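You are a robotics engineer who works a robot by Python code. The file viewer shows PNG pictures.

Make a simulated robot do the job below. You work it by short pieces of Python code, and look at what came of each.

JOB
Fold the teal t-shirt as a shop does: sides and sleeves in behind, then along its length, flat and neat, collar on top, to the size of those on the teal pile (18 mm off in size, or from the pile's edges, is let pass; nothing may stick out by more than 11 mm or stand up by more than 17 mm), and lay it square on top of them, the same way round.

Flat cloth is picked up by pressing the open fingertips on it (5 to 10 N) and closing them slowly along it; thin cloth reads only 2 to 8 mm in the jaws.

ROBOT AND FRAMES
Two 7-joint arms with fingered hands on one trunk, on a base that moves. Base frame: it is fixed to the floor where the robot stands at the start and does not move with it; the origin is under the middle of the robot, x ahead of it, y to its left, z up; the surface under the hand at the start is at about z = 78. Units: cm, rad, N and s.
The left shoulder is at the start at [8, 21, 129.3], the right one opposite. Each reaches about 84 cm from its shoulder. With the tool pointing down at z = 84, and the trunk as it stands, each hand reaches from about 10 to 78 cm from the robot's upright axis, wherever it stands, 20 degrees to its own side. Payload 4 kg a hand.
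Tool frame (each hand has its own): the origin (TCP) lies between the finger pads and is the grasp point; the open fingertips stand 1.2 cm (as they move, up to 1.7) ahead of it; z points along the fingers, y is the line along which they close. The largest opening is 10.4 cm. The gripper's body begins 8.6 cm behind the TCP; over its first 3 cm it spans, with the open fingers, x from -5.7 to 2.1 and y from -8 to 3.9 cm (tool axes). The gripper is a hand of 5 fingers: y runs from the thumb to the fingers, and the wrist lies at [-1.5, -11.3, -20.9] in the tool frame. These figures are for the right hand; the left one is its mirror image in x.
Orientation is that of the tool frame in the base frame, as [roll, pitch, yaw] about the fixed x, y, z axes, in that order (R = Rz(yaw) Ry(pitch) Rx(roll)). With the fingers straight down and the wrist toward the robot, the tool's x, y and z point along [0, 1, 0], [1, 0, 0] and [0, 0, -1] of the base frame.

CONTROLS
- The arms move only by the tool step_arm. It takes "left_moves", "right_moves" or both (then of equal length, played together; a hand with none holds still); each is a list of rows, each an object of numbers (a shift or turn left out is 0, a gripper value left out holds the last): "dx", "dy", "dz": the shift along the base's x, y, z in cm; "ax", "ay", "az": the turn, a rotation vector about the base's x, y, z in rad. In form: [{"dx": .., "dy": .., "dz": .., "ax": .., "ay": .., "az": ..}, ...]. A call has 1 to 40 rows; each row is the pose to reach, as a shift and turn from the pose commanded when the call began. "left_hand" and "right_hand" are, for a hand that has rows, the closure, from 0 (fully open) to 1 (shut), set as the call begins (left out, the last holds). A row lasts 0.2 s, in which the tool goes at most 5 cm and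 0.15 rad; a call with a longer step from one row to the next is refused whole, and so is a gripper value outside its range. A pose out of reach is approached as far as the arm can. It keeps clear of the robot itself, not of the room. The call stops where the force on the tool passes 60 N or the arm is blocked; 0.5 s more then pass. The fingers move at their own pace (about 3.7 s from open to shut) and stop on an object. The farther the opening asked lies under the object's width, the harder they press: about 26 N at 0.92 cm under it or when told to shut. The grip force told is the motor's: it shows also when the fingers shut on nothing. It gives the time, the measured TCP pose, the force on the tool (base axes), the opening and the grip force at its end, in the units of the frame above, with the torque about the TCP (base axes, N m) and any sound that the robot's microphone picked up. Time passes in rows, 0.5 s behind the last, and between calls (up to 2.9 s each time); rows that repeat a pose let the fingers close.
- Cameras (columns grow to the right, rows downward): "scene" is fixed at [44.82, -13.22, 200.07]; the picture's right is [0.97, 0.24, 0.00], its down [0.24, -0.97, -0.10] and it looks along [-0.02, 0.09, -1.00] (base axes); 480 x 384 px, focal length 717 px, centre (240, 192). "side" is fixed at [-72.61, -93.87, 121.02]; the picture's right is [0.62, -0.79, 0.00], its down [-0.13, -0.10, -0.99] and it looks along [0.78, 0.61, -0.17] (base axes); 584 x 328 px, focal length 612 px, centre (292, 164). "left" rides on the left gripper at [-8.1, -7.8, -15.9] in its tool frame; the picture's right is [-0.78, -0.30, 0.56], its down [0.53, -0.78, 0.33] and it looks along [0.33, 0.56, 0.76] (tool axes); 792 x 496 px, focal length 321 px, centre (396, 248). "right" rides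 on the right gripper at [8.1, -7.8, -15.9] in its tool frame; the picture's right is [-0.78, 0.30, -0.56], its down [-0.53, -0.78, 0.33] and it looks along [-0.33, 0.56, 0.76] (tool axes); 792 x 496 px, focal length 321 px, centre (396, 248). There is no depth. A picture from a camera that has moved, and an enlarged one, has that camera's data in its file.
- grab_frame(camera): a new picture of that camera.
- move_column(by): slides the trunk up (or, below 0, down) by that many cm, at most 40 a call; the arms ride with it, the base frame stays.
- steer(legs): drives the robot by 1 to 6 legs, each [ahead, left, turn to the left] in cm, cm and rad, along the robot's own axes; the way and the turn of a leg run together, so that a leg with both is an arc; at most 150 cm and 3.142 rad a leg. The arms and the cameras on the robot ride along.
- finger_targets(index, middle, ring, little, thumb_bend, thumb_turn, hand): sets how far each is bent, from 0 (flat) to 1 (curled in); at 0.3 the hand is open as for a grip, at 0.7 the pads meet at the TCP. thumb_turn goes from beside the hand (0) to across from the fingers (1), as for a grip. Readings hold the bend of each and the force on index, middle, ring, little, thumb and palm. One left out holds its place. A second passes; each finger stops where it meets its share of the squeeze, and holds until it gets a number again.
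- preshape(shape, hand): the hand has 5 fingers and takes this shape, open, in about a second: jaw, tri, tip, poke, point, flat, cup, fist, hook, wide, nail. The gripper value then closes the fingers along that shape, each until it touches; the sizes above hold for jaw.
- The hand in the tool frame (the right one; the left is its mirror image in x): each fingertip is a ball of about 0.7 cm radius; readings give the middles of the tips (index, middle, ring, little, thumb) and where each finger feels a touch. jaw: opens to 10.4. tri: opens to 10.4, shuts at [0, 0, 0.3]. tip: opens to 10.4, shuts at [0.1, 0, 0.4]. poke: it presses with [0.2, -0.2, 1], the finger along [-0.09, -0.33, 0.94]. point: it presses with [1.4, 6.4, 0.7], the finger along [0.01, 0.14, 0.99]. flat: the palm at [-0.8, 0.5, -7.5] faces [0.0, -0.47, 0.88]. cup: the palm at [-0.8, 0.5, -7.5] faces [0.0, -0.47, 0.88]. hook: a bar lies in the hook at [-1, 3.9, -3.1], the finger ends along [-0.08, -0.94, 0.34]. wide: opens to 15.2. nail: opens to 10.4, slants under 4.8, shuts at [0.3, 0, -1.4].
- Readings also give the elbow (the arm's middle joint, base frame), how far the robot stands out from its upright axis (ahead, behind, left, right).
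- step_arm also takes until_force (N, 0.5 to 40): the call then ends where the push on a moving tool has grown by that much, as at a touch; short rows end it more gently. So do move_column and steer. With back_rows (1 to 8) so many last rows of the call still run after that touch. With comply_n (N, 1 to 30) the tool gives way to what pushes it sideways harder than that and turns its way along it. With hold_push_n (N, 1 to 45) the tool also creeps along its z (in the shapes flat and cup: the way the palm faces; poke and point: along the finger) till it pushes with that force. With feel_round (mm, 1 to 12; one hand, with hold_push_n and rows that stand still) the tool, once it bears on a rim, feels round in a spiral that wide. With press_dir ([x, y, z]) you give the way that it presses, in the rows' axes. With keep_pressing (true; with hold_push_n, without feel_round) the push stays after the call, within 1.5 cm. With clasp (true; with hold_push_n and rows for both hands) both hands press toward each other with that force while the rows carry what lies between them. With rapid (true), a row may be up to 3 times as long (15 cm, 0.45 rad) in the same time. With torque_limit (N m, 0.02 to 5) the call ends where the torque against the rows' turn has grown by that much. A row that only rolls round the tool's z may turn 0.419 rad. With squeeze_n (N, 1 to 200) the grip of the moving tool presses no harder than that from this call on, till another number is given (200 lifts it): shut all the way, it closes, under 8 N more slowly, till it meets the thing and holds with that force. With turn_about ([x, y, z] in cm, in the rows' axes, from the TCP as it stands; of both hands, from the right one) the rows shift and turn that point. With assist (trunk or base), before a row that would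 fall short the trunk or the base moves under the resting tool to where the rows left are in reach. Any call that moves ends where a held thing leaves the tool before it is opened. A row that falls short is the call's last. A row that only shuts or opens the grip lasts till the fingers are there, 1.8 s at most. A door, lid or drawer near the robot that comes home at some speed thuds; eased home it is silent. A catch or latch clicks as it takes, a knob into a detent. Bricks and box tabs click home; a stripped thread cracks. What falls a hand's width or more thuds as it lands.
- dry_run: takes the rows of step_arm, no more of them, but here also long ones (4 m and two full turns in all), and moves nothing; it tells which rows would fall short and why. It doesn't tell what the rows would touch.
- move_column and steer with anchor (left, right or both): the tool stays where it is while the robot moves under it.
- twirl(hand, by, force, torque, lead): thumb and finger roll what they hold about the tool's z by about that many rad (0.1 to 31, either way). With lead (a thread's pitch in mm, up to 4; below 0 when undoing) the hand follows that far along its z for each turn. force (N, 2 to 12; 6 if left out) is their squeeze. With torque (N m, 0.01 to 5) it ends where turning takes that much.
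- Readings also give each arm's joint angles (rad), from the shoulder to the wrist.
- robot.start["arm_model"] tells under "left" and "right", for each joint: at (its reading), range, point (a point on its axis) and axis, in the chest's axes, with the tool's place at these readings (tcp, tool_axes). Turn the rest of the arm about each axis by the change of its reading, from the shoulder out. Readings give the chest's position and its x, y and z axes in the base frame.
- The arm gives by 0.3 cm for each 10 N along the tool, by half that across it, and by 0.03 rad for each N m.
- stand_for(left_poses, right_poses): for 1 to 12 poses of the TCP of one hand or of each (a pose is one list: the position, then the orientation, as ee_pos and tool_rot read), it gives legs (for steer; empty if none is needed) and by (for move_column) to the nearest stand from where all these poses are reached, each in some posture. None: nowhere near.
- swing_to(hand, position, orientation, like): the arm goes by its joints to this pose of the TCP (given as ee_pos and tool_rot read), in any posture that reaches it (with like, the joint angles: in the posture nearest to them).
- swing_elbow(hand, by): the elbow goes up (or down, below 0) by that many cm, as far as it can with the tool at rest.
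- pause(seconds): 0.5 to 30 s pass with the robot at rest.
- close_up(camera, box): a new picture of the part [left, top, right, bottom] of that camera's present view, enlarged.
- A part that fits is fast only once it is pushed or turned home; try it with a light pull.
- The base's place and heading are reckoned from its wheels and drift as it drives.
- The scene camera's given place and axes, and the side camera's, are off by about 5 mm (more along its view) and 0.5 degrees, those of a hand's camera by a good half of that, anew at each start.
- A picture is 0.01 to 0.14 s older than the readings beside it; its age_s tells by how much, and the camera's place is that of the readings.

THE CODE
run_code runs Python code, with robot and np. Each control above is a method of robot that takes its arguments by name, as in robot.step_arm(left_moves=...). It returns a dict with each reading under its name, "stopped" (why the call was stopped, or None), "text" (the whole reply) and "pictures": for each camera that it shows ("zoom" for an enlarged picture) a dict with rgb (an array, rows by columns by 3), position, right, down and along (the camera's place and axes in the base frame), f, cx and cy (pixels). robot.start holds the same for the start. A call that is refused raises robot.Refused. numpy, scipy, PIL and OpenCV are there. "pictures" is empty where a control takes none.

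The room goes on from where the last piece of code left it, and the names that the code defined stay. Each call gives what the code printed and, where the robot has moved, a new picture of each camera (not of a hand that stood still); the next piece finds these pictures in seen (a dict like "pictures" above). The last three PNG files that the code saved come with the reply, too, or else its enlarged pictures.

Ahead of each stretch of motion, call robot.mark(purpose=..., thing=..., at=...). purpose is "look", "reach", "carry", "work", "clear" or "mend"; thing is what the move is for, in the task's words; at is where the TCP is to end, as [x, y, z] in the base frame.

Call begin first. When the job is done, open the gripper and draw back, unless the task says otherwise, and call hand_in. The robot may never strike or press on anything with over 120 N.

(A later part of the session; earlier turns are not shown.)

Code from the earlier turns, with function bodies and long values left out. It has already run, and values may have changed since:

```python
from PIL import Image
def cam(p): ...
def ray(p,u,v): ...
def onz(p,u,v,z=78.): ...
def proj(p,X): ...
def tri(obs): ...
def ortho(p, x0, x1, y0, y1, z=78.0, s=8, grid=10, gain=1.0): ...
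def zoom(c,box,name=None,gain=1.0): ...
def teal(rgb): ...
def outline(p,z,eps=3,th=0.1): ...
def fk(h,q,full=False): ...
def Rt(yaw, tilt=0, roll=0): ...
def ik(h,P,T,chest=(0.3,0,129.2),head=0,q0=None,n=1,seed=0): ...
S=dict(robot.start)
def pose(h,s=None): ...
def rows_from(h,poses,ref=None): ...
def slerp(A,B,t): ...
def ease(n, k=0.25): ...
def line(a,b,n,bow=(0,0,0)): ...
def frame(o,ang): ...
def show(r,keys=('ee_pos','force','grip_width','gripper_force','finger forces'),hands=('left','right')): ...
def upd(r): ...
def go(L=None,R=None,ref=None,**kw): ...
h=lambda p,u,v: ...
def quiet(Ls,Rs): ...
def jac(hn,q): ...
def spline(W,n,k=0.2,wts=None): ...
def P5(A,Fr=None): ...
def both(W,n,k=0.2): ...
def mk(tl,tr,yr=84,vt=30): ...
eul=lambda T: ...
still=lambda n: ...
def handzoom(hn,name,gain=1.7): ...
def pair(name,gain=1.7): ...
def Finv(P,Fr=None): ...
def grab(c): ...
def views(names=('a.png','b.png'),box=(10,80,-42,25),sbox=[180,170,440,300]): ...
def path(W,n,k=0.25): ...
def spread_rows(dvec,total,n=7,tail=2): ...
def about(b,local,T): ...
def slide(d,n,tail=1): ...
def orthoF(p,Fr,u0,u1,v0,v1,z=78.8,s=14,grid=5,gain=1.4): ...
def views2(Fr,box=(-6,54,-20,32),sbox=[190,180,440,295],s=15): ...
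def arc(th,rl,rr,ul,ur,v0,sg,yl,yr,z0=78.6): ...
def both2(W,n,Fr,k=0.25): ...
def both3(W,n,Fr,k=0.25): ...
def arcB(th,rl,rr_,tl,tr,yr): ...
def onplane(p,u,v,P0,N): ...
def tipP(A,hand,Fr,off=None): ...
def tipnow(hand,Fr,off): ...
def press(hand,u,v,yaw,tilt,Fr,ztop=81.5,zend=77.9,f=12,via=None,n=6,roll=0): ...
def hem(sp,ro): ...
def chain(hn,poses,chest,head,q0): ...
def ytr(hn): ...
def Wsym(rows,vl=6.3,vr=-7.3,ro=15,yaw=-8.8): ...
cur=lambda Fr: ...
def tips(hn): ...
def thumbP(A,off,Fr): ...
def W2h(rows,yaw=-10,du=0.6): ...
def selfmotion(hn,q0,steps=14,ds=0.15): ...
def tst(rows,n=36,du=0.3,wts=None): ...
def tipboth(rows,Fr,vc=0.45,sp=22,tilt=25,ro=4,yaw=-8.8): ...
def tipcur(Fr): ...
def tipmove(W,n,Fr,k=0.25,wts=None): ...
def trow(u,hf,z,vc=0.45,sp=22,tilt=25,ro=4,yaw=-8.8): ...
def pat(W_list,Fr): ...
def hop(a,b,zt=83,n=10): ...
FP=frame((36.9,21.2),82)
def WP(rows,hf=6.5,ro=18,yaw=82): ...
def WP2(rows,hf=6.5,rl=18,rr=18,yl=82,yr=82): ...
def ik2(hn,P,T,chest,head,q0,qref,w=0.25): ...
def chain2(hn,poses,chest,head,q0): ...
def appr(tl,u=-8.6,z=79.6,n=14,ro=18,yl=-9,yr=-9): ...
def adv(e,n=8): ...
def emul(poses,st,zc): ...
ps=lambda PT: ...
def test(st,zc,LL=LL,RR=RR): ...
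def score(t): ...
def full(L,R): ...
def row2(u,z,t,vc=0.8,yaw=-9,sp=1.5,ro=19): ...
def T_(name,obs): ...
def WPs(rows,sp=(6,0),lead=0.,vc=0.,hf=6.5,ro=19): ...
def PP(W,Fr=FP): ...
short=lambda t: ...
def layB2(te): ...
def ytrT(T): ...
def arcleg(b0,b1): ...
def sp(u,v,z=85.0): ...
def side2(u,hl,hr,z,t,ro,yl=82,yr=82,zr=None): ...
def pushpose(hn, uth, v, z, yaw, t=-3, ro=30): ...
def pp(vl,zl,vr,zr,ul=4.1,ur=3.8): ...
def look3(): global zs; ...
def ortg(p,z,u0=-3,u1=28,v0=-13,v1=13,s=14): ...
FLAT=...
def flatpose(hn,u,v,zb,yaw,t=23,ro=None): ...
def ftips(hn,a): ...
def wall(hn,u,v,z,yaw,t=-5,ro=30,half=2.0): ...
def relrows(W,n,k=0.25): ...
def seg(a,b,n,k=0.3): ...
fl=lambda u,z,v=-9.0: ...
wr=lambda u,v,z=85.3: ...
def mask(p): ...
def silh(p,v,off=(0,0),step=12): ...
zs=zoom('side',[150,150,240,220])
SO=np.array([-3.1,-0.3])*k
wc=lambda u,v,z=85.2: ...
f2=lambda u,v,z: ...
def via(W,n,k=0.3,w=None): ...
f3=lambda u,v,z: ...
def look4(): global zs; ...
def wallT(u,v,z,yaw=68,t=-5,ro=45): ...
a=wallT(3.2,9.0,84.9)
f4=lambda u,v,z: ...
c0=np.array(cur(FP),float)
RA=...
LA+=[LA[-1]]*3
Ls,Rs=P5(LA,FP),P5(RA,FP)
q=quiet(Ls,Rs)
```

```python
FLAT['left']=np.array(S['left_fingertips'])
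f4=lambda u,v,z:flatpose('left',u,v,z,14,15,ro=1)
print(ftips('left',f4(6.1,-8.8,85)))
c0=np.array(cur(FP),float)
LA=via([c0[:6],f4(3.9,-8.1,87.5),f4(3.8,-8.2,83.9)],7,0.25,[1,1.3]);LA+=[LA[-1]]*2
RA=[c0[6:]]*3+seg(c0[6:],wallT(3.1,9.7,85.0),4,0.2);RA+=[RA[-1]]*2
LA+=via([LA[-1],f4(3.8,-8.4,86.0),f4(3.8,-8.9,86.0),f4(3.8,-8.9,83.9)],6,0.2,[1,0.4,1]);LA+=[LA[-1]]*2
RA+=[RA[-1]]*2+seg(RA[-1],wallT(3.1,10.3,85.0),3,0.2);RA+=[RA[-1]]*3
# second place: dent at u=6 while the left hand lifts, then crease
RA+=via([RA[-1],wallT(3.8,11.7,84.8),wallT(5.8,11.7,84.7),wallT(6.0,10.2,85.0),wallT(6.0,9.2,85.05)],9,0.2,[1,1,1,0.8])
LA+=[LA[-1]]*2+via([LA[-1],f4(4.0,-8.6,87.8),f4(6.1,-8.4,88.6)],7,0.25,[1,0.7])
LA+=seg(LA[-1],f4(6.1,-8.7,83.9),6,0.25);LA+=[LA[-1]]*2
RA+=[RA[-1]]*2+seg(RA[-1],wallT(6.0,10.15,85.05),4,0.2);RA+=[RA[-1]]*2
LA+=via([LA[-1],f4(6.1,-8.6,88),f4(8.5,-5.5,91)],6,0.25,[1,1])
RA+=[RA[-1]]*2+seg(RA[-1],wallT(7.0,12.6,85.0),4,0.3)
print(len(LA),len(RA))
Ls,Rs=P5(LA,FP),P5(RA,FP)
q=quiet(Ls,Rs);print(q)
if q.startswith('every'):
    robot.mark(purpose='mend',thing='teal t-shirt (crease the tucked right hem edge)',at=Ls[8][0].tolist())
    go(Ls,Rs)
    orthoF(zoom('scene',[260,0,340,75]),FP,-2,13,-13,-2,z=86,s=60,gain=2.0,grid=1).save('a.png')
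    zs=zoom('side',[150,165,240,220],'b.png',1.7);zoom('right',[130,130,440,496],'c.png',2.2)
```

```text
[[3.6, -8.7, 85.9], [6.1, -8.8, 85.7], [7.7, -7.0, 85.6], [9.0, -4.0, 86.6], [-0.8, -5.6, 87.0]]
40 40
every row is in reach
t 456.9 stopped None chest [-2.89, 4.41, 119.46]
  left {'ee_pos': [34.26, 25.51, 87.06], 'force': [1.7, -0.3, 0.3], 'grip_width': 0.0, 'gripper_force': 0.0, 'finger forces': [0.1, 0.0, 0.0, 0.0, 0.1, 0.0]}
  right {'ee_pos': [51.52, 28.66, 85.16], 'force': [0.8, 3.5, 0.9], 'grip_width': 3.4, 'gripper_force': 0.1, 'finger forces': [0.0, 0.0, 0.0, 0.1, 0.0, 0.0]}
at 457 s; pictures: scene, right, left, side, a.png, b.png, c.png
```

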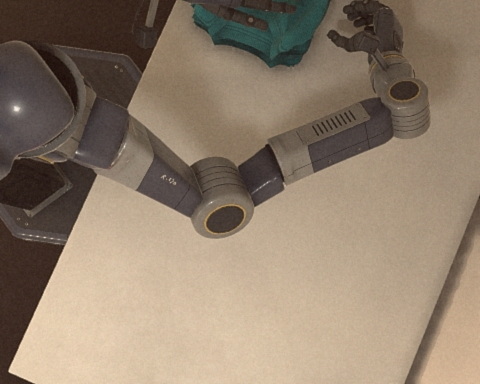

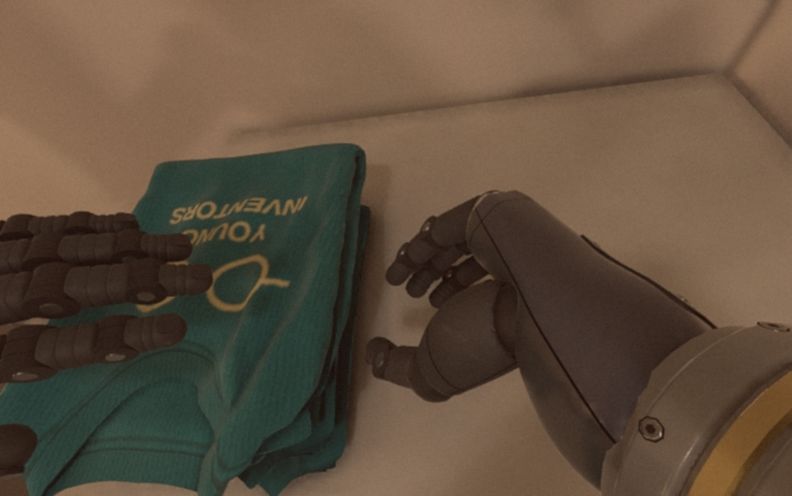

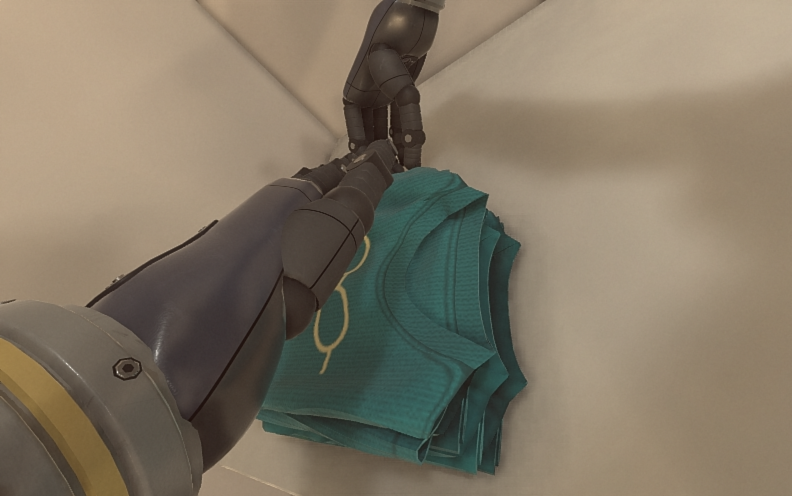

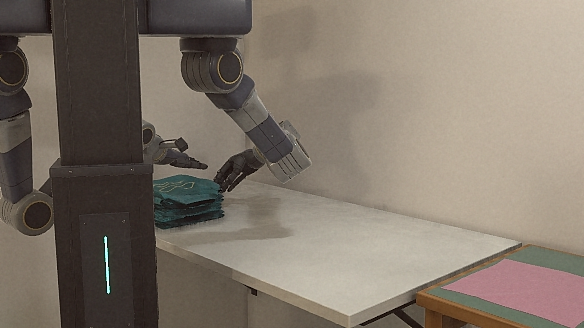

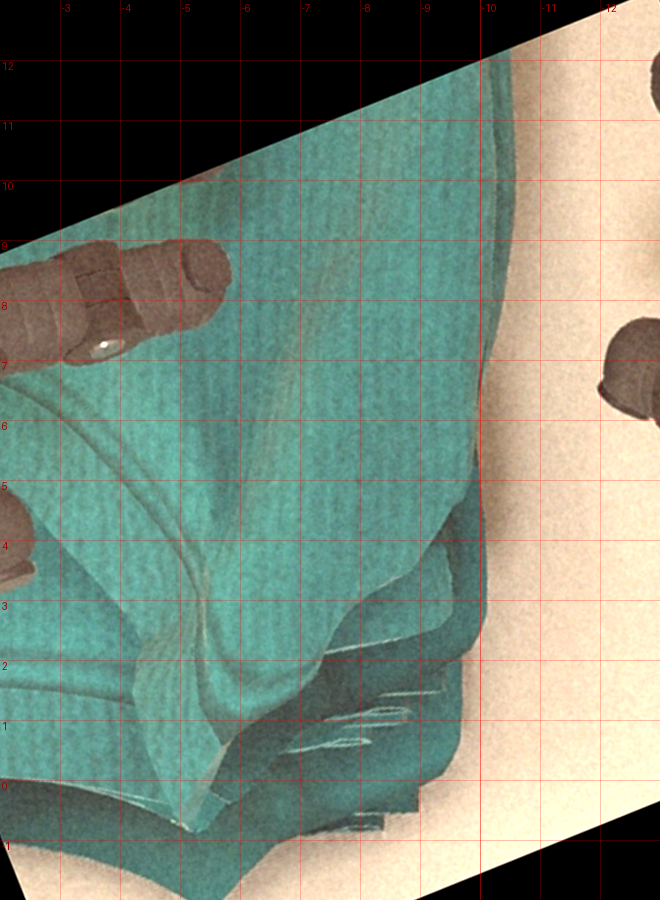

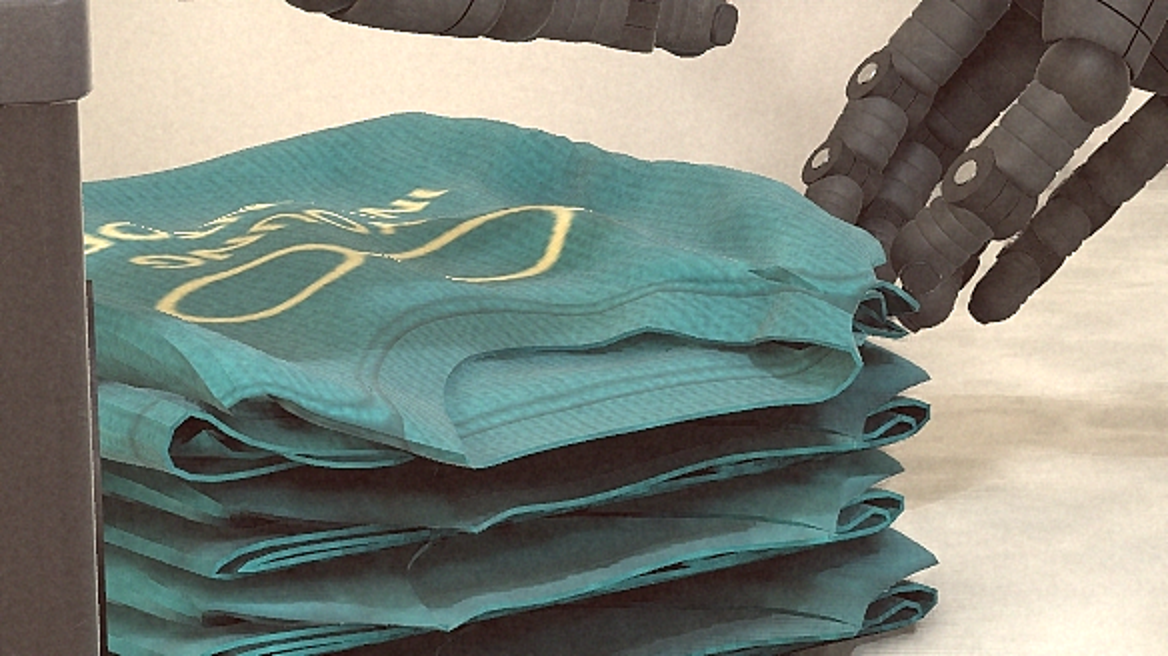

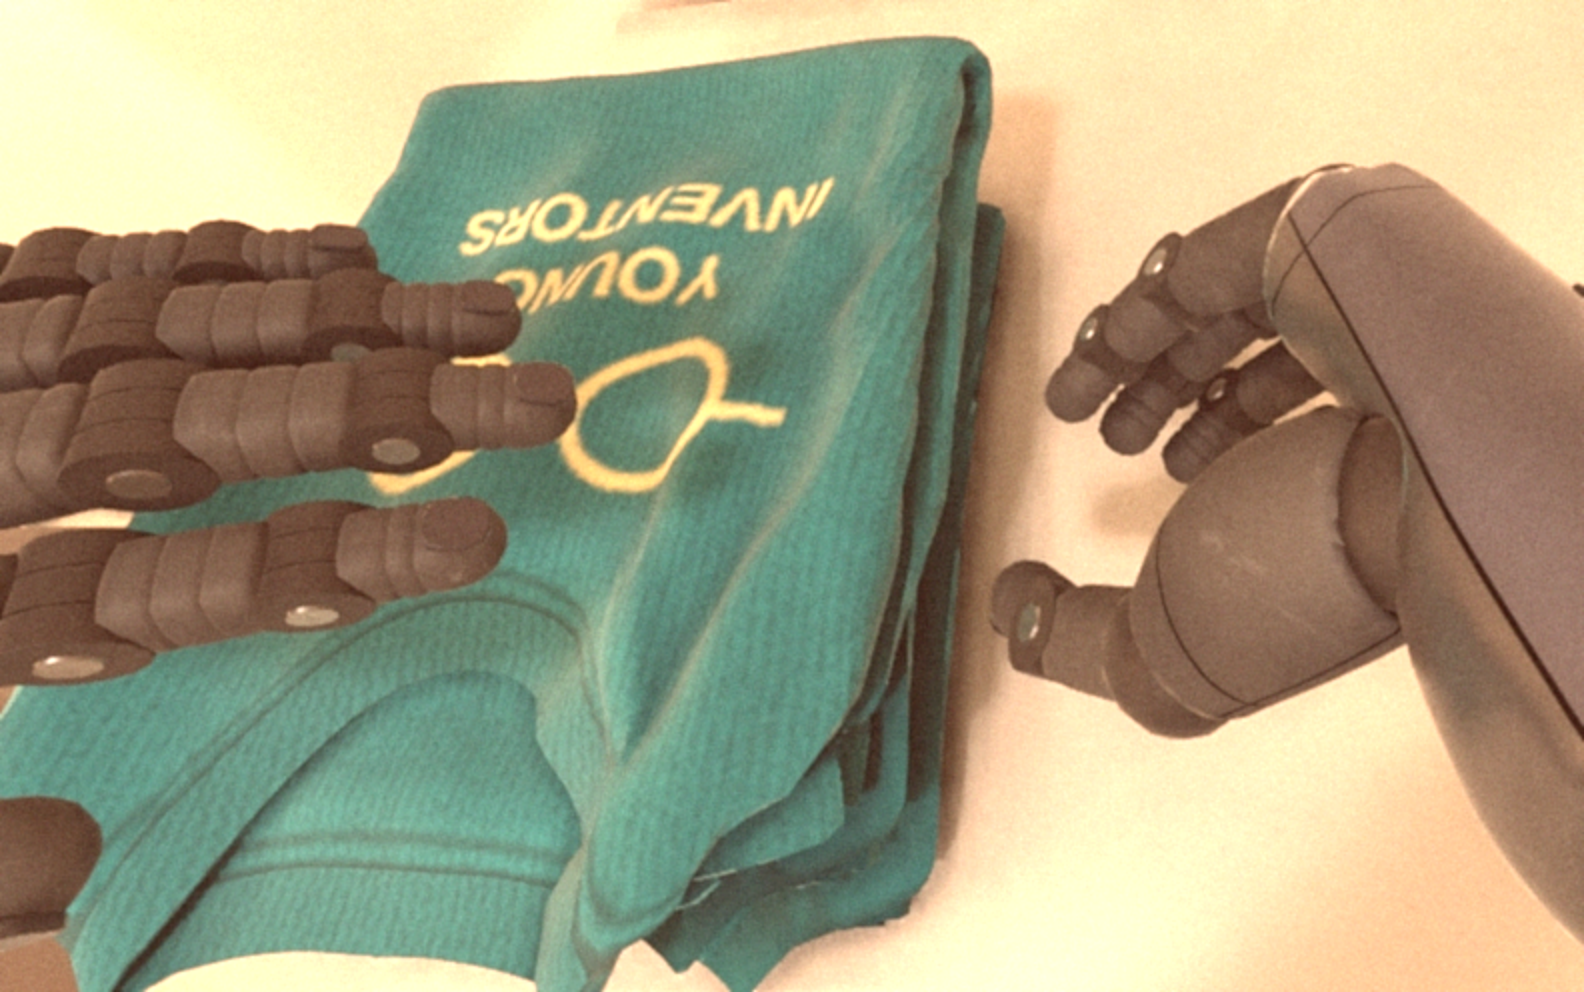

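```python
FLAT['left']=np.array(S['left_fingertips'])
print(ftips('left',f4(8.8,-8.8,85)))
c0=np.array(cur(FP),float)
def station(pl,pr,u,yaw,first=False,vd=9.3,zt=88.8):
    w=lambda v,z,du=0:wallT(u+du,v,z,yaw)
    if first:
        RA=via([pr,w(11.6,84.7,-0.2),w(10.2,85.0),w(vd,85.05)],7,0.2,[1.3,1,0.8])
        LA=seg(pl,f4(u+0.1,-8.4,zt),7)
    else:
        RA=[pr]+via([pr,w(11.6,84.8,-2.0),w(11.6,84.7,-0.2),w(10.2,85.0),w(vd,85.05)],9,0.2,[1,1,1,0.8])
        LA=[pl]*2+via([pl,f4(u-2.3,-8.6,87.9),f4(u+0.1,-8.4,zt)],8,0.25,[1,0.7])
    LA+=seg(LA[-1],f4(u+0.1,-8.8,83.8),6,0.25);LA+=[LA[-1]]*2
    RA+=[RA[-1]]*2+seg(RA[-1],w(10.25,85.05),4,0.2);RA+=[RA[-1]]*2
    return LA,RA
LA,RA=station(c0[:6],c0[6:],8.8,66,True)
L2,R2=station(LA[-1],RA[-1],11.6,60);LA+=L2;RA+=R2
LA+=via([LA[-1],f4(11.7,-8.7,88),f4(13,-5.5,91)],6,0.25,[1,1])
RA+=[RA[-1]]*2+seg(RA[-1],wallT(12,12.6,85.0,62),4,0.3)
print(len(LA),len(RA))
Ls,Rs=P5(LA,FP),P5(RA,FP)
q=quiet(Ls,Rs);print(q)
def heights():
    zs=zoom('side',[150,150,240,220]);s_=silh(zs,-9.2,-SO,step=12);print('ridge',[(float(round(a,1)),float(round(b,1))) for a,b in s_ if 2<a<26])
if q.startswith('every'):
    robot.mark(purpose='work',thing='teal t-shirt (tuck and crease the right hem edge)',at=Ls[14][0].tolist())
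    go(Ls,Rs);heights()
    orthoF(zoom('scene',[260,0,340,75]),FP,-2,13,-13,-2,z=86,s=60,gain=2.0,grid=1).save('a.png')
    zs=zoom('side',[150,165,240,220],'b.png',1.7);zoom('right',[130,130,440,496],'c.png',2.2)
```

```text
[[6.4, -8.7, 85.8], [8.8, -8.8, 85.7], [10.6, -7.1, 85.8], [11.8, -4.0, 86.6], [1.9, -5.7, 86.9]]
39 39
every row is in reach
t 465.3 stopped None chest [-2.88, 4.42, 119.48]
  left {'ee_pos': [35.04, 30.02, 86.98], 'force': [2.4, -1.2, 0.4], 'grip_width': 9.59, 'gripper_force': 0.0, 'finger forces': [0.0, 0.1, 0.0, 0.0, 0.1, 0.1]}
  right {'ee_pos': [52.45, 33.44, 85.02], 'force': [0.0, 2.0, 0.4], 'grip_width': 3.15, 'gripper_force': 0.1, 'finger forces': [0.0, 0.0, 0.0, 0.0, 0.1, 0.1]}
ridge [(25.5, 86.5), (24.1, 86.8), (22.8, 87.1), (21.4, 87.1), (20.1, 87.3), (18.8, 87.4), (17.4, 87.4), (16.2, 87.3), (14.9, 87.3), (13.6, 87.2), (12.4, 87.0), (11.2, 87.0), (10.0, 86.9), (8.7, 87.0), (7.5, 87.1), (6.4, 86.9), (5.2, 86.7), (4.1, 83.6), (3.1, 79.5)]
at 465 s; pictures: scene, right, left, side, a.png, b.png, c.png
```

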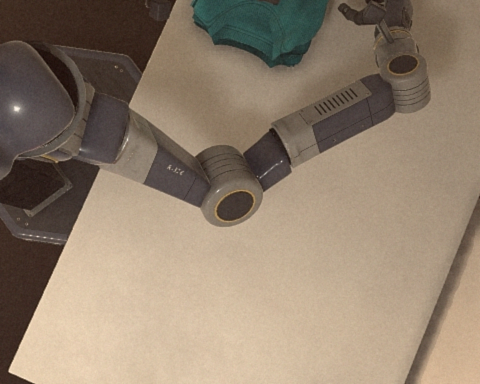

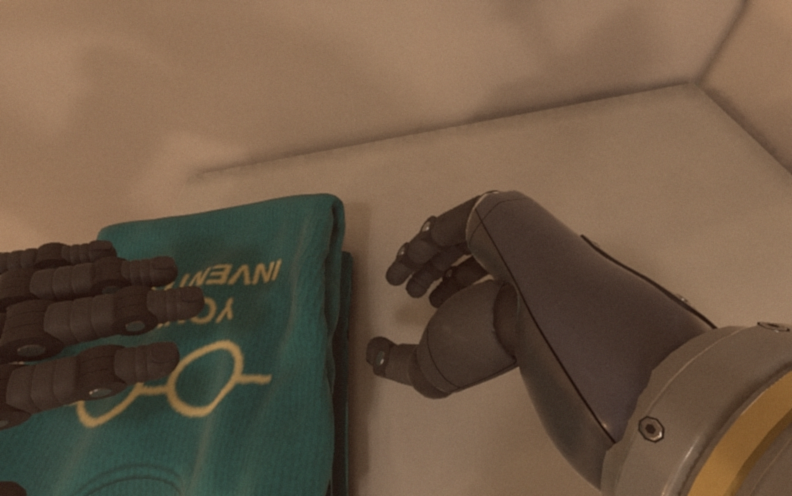

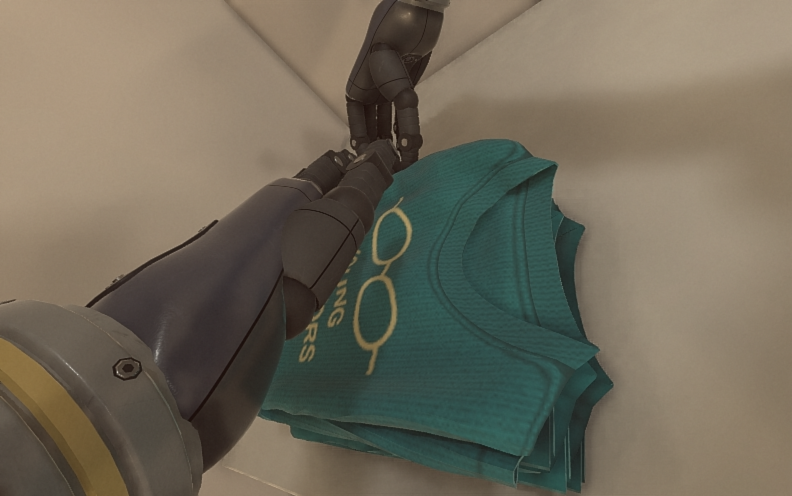

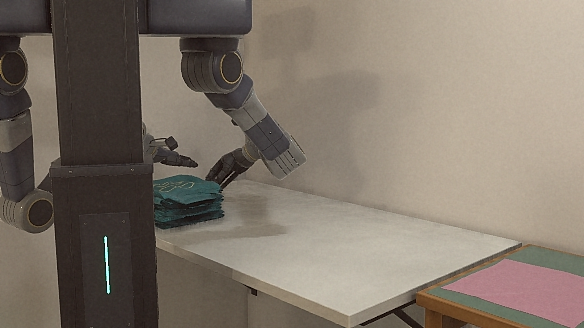

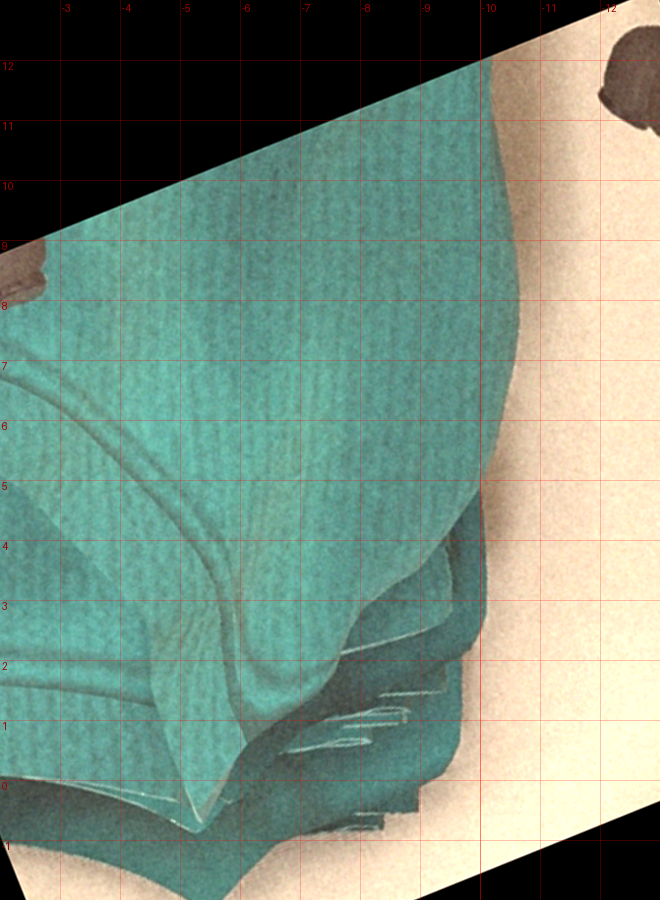

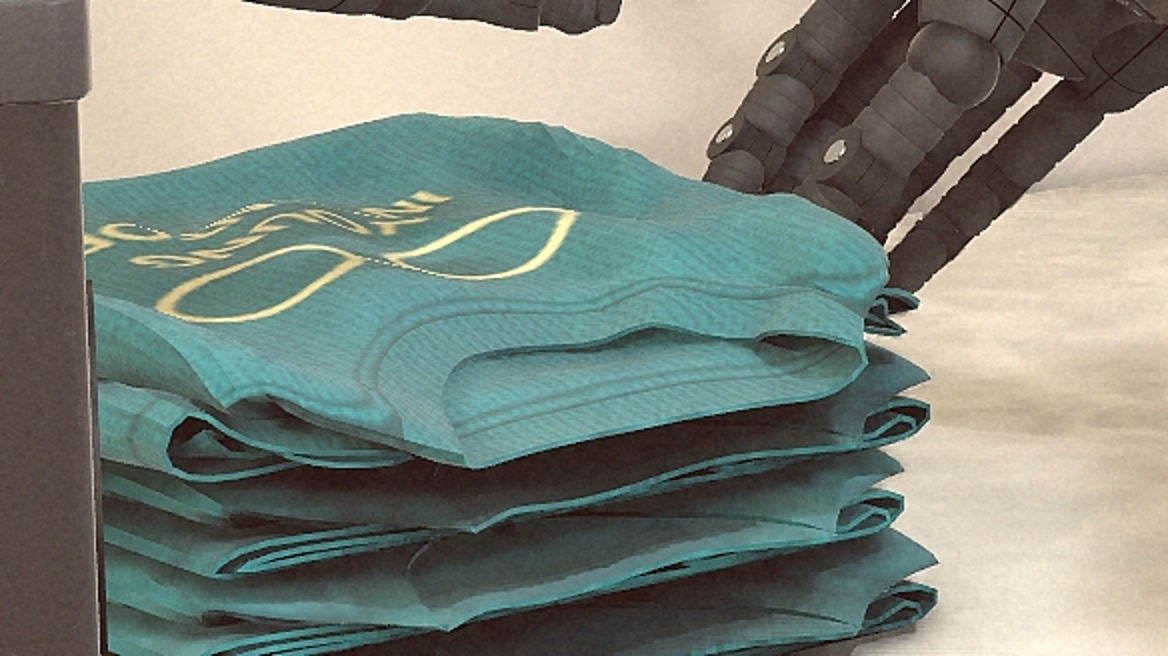

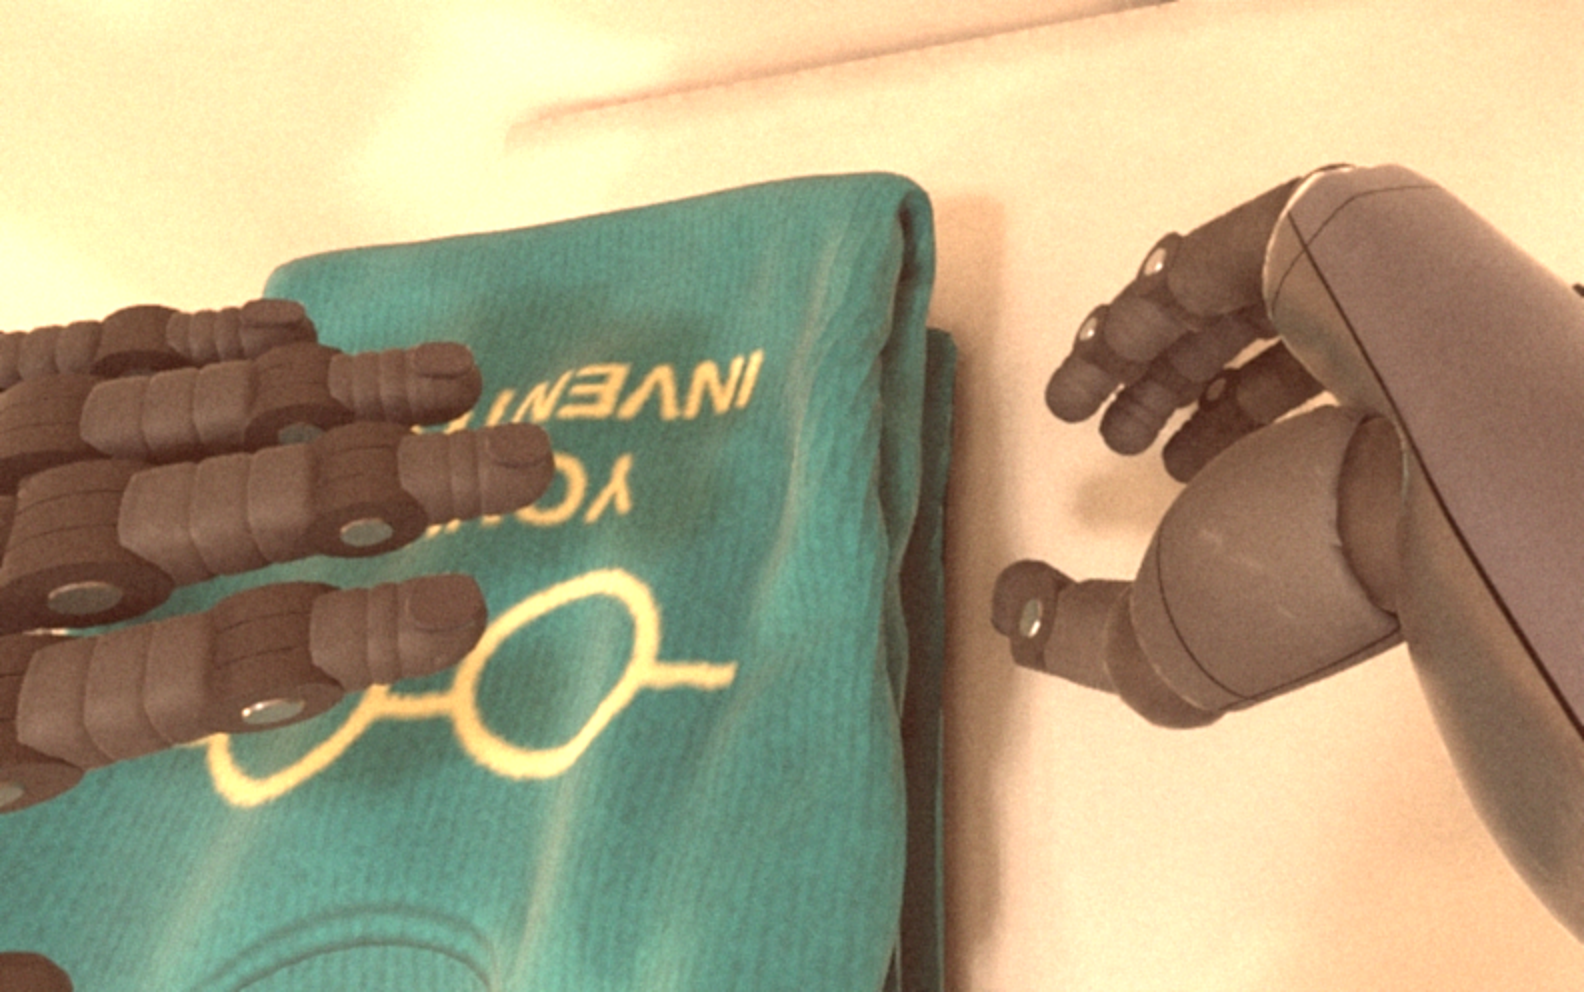

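```python
p0=robot.start['pictures']['scene'];p1=grab('scene')
a=orthoF(p0,FP,-3,14,-13,13,z=83.0,s=28,gain=2.0,grid=1);b=orthoF(p1,FP,-3,14,-13,13,z=83.0,s=28,gain=2.0,grid=1)
Image.fromarray(np.vstack([np.array(a),np.array(b)])).save('a.png')
s0=robot.start['pictures']['side'];s1=grab('side')
Image.fromarray(np.clip(np.hstack([s0['rgb'][170:235,145:240],s1['rgb'][170:235,145:240]])*1.7,0,255).astype(np.uint8)).resize((1520,520),Image.BICUBIC).save('b.png')
c0=np.array(cur(FP),float)
def dentL(u,v,z,yaw=-24): return flatpose('left',u,v,z-0.7,yaw,17,ro=-3)
def pressR(u,v,zb,yaw=84,t=24,ro=22):
    T=Rt(yaw,t,ro);P=FP(u,v,zb+0.7)-T@np.array(S['right_fingertips'][4]);return [*Finv(P,FP),yaw,t,ro]
a=pressR(3.6,8.8,84.4);print([Finv(FP(*a[:3])+Rt(*a[3:])@np.array(t),FP).tolist() for t in S['right_fingertips']])
for yaw in (-30,-20,-6,14):
    print(yaw,ftips('left',dentL(3.6,9.3,85.0,yaw)))
    LA=[flatpose('left',10,8,91,0,17),dentL(4,13,88,yaw),dentL(3.6,13,85,yaw),dentL(3.6,9.3,85,yaw),dentL(3.6,10.3,85,yaw),dentL(9,13,85,yaw),dentL(9,9.3,85,yaw),dentL(9,10.3,85,yaw)]
    RA=[wallT(11,12.6,91,65),pressR(5,-2,91),pressR(3.6,8,89),pressR(3.6,8.5,88),pressR(3.6,8.8,84.4),pressR(9,8.5,88),pressR(9,8.5,88),pressR(9,8.8,84.4)]
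    print(short(full(P5(LA,FP),P5(RA,FP))))
```

```text
[[8.02, 9.51, 87.23], [8.28, 7.93, 86.61], [8.5, 6.27, 86.3], [8.51, 4.31, 86.96], [3.6, 8.8, 85.1]]
-30 [[2.0, 11.1, 85.2], [3.6, 9.3, 85.0], [6.1, 9.2, 84.9], [9.1, 10.6, 85.4], [1.1, 16.4, 86.3]]
every row is in reach
-20 [[1.7, 10.8, 85.2], [3.6, 9.3, 85.0], [6.0, 9.7, 84.9], [8.8, 11.5, 85.4], [-0.1, 15.8, 86.3]]
every row is in reach
-6 [[1.4, 10.3, 85.2], [3.6, 9.3, 85.0], [5.9, 10.3, 84.9], [8.1, 12.7, 85.4], [-1.6, 14.7, 86.3]]
every row is in reach
14 [[1.2, 9.4, 85.2], [3.6, 9.3, 85.0], [5.4, 11.0, 84.9], [6.7, 14.0, 85.4], [-3.2, 12.6, 86.3]]
every row is in reach
at 465 s; pictures: scene, side, a.png, b.png
```

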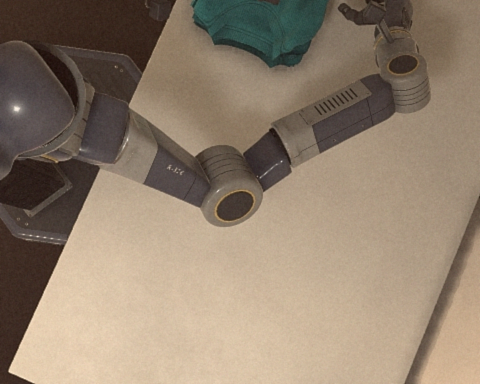

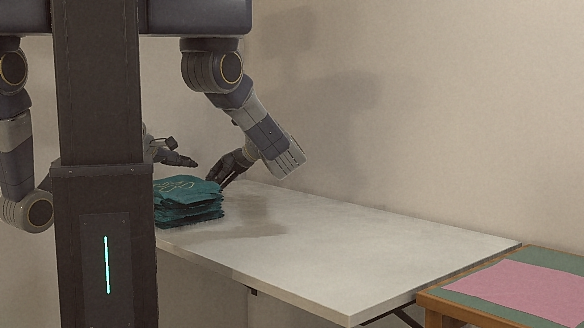

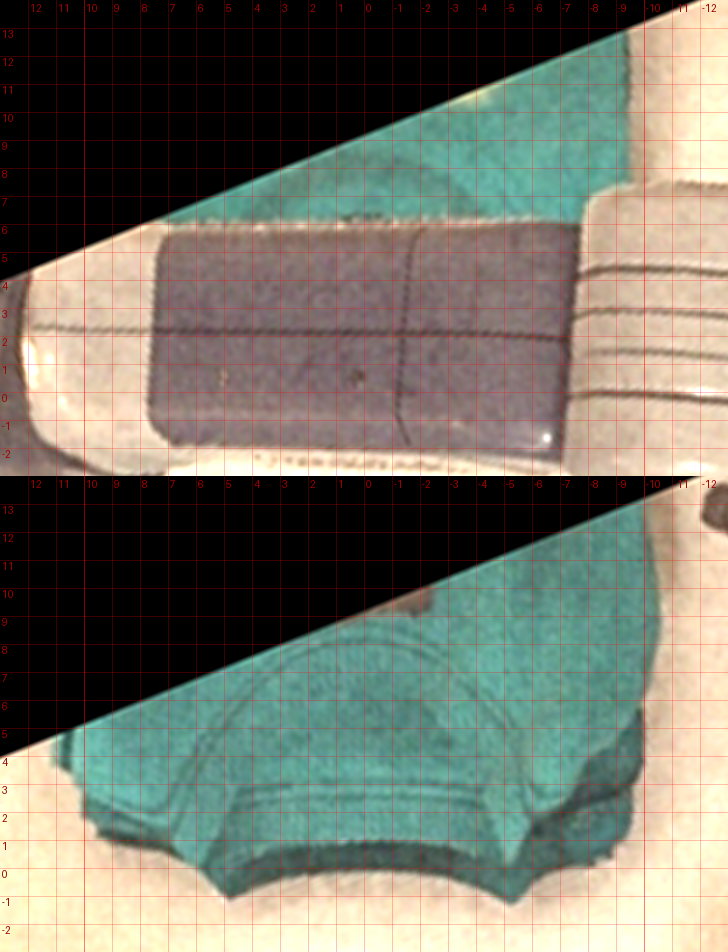

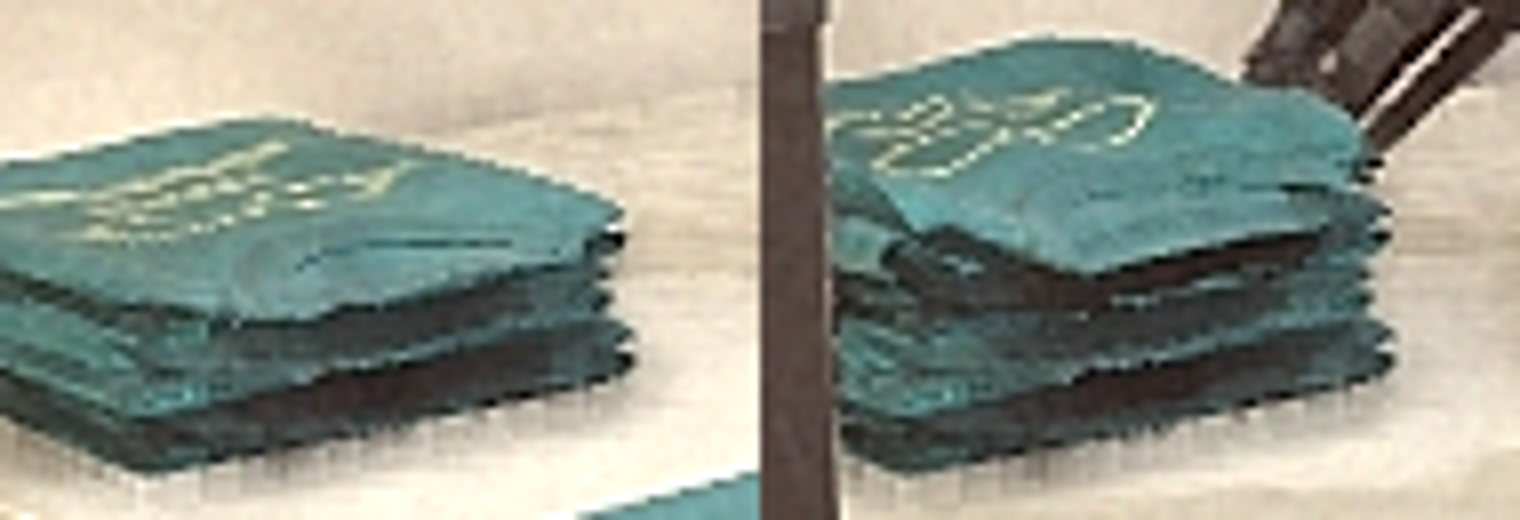

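```python
look4()
```

```text
at 465 s; pictures: a.png, b.png, c.png
```

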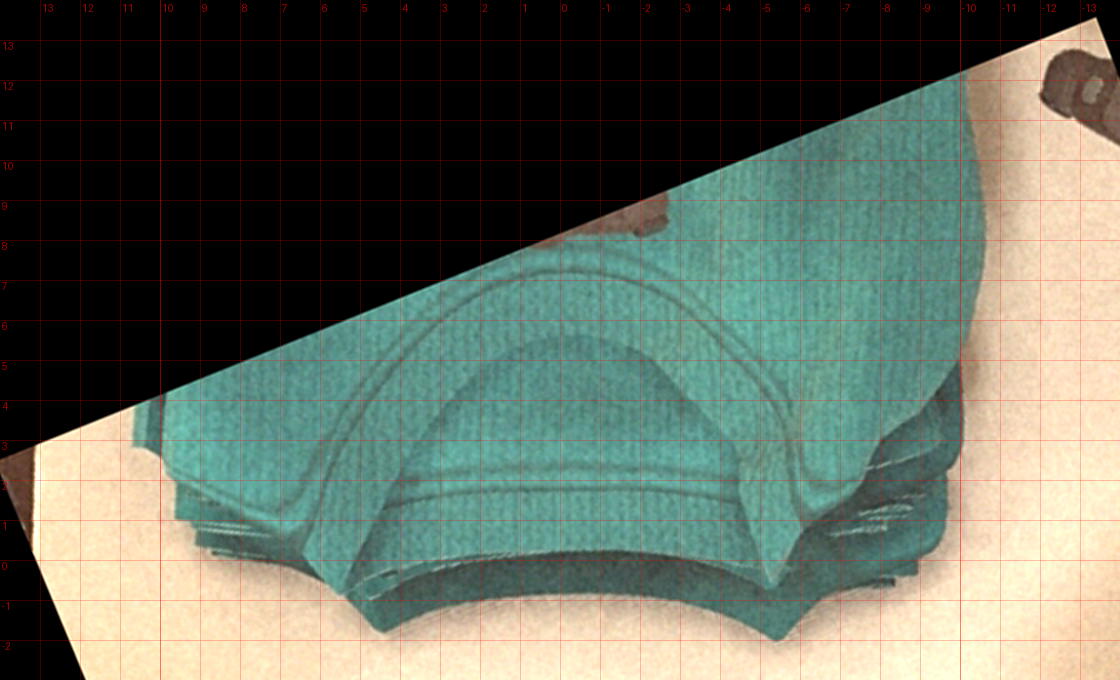

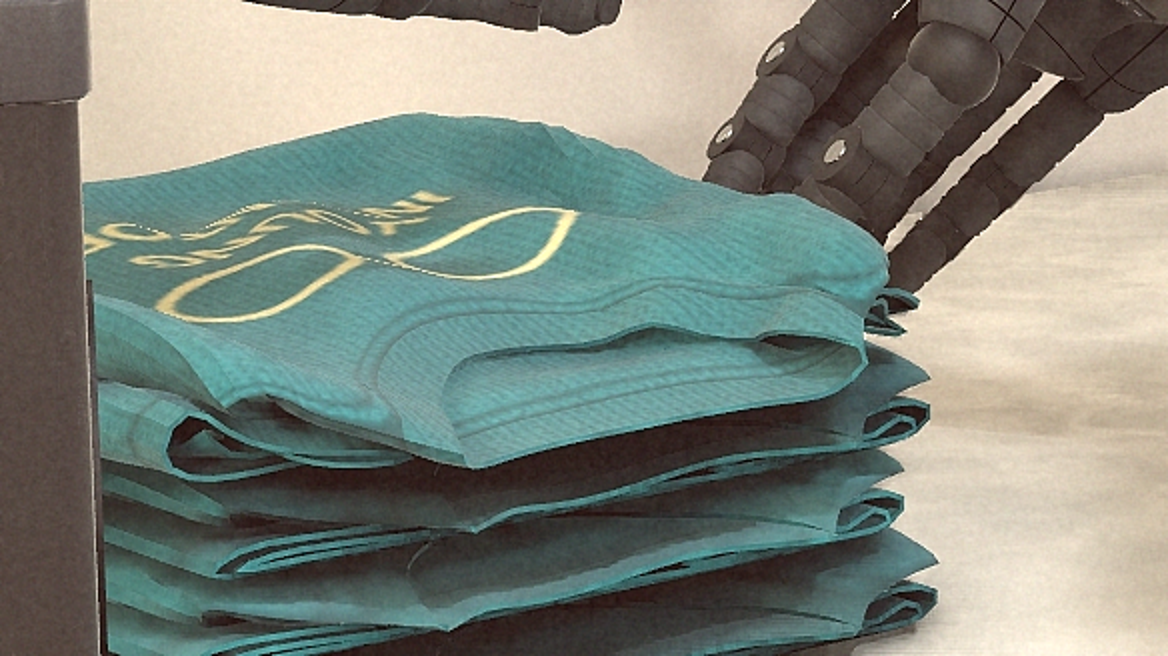

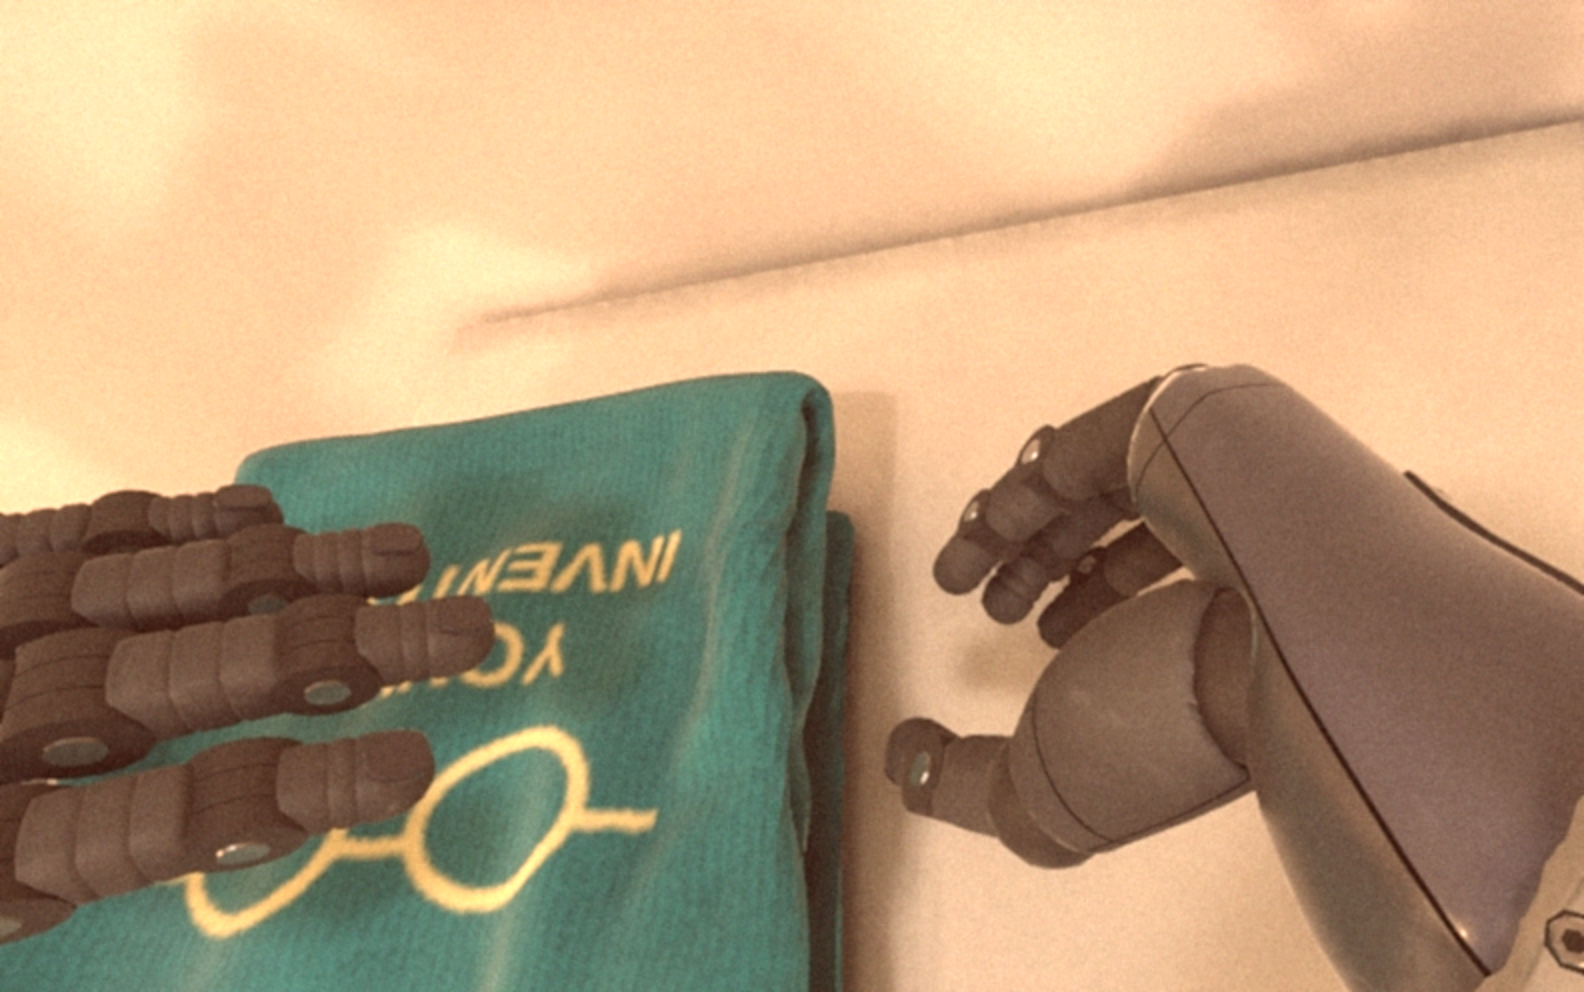

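```python
heights()
print(np.round(cur(FP),2))
zoom('left',[0,0,792,496],'c.png',1.9)
zoom('side',[120,150,250,230],'b.png',1.7)
zoom('scene',[120,0,400,200],'a.png',1.5)
print([Finv(t,FP).round(2) for t in tips('left')]);print([Finv(t,FP).round(2) for t in tips('right')])
```

```text
ridge [(25.5, 86.4), (24.1, 86.8), (22.8, 87.0), (21.4, 87.1), (20.1, 87.3), (18.8, 87.4), (17.4, 87.4), (16.2, 87.3), (14.9, 87.3), (13.6, 87.2), (12.4, 87.0), (11.2, 87.0), (10.0, 86.9), (8.7, 87.0), (7.5, 87.1), (6.4, 86.9), (5.2, 86.7), (4.1, 83.6), (3.0, 83.7)]
[  8.48   3.07  86.98  13.92  14.87   1.19  14.29 -13.7   85.02  61.8
  -5.01  45.08]
[array([10.53, -5.42, 91.82]), array([13.04, -5.6 , 91.54]), array([14.72, -3.94, 91.87]), array([15.95, -0.81, 92.54]), array([ 6.11, -2.43, 92.84])]
[array([ 16.85, -13.89,  84.92]), array([ 16.27, -14.97,  83.72]), array([ 15.73, -16.26,  82.75]), array([ 15.21, -18.25,  82.54]), array([ 12.06, -12.62,  85.01])]
at 465 s; pictures: c.png, b.png, a.png
```

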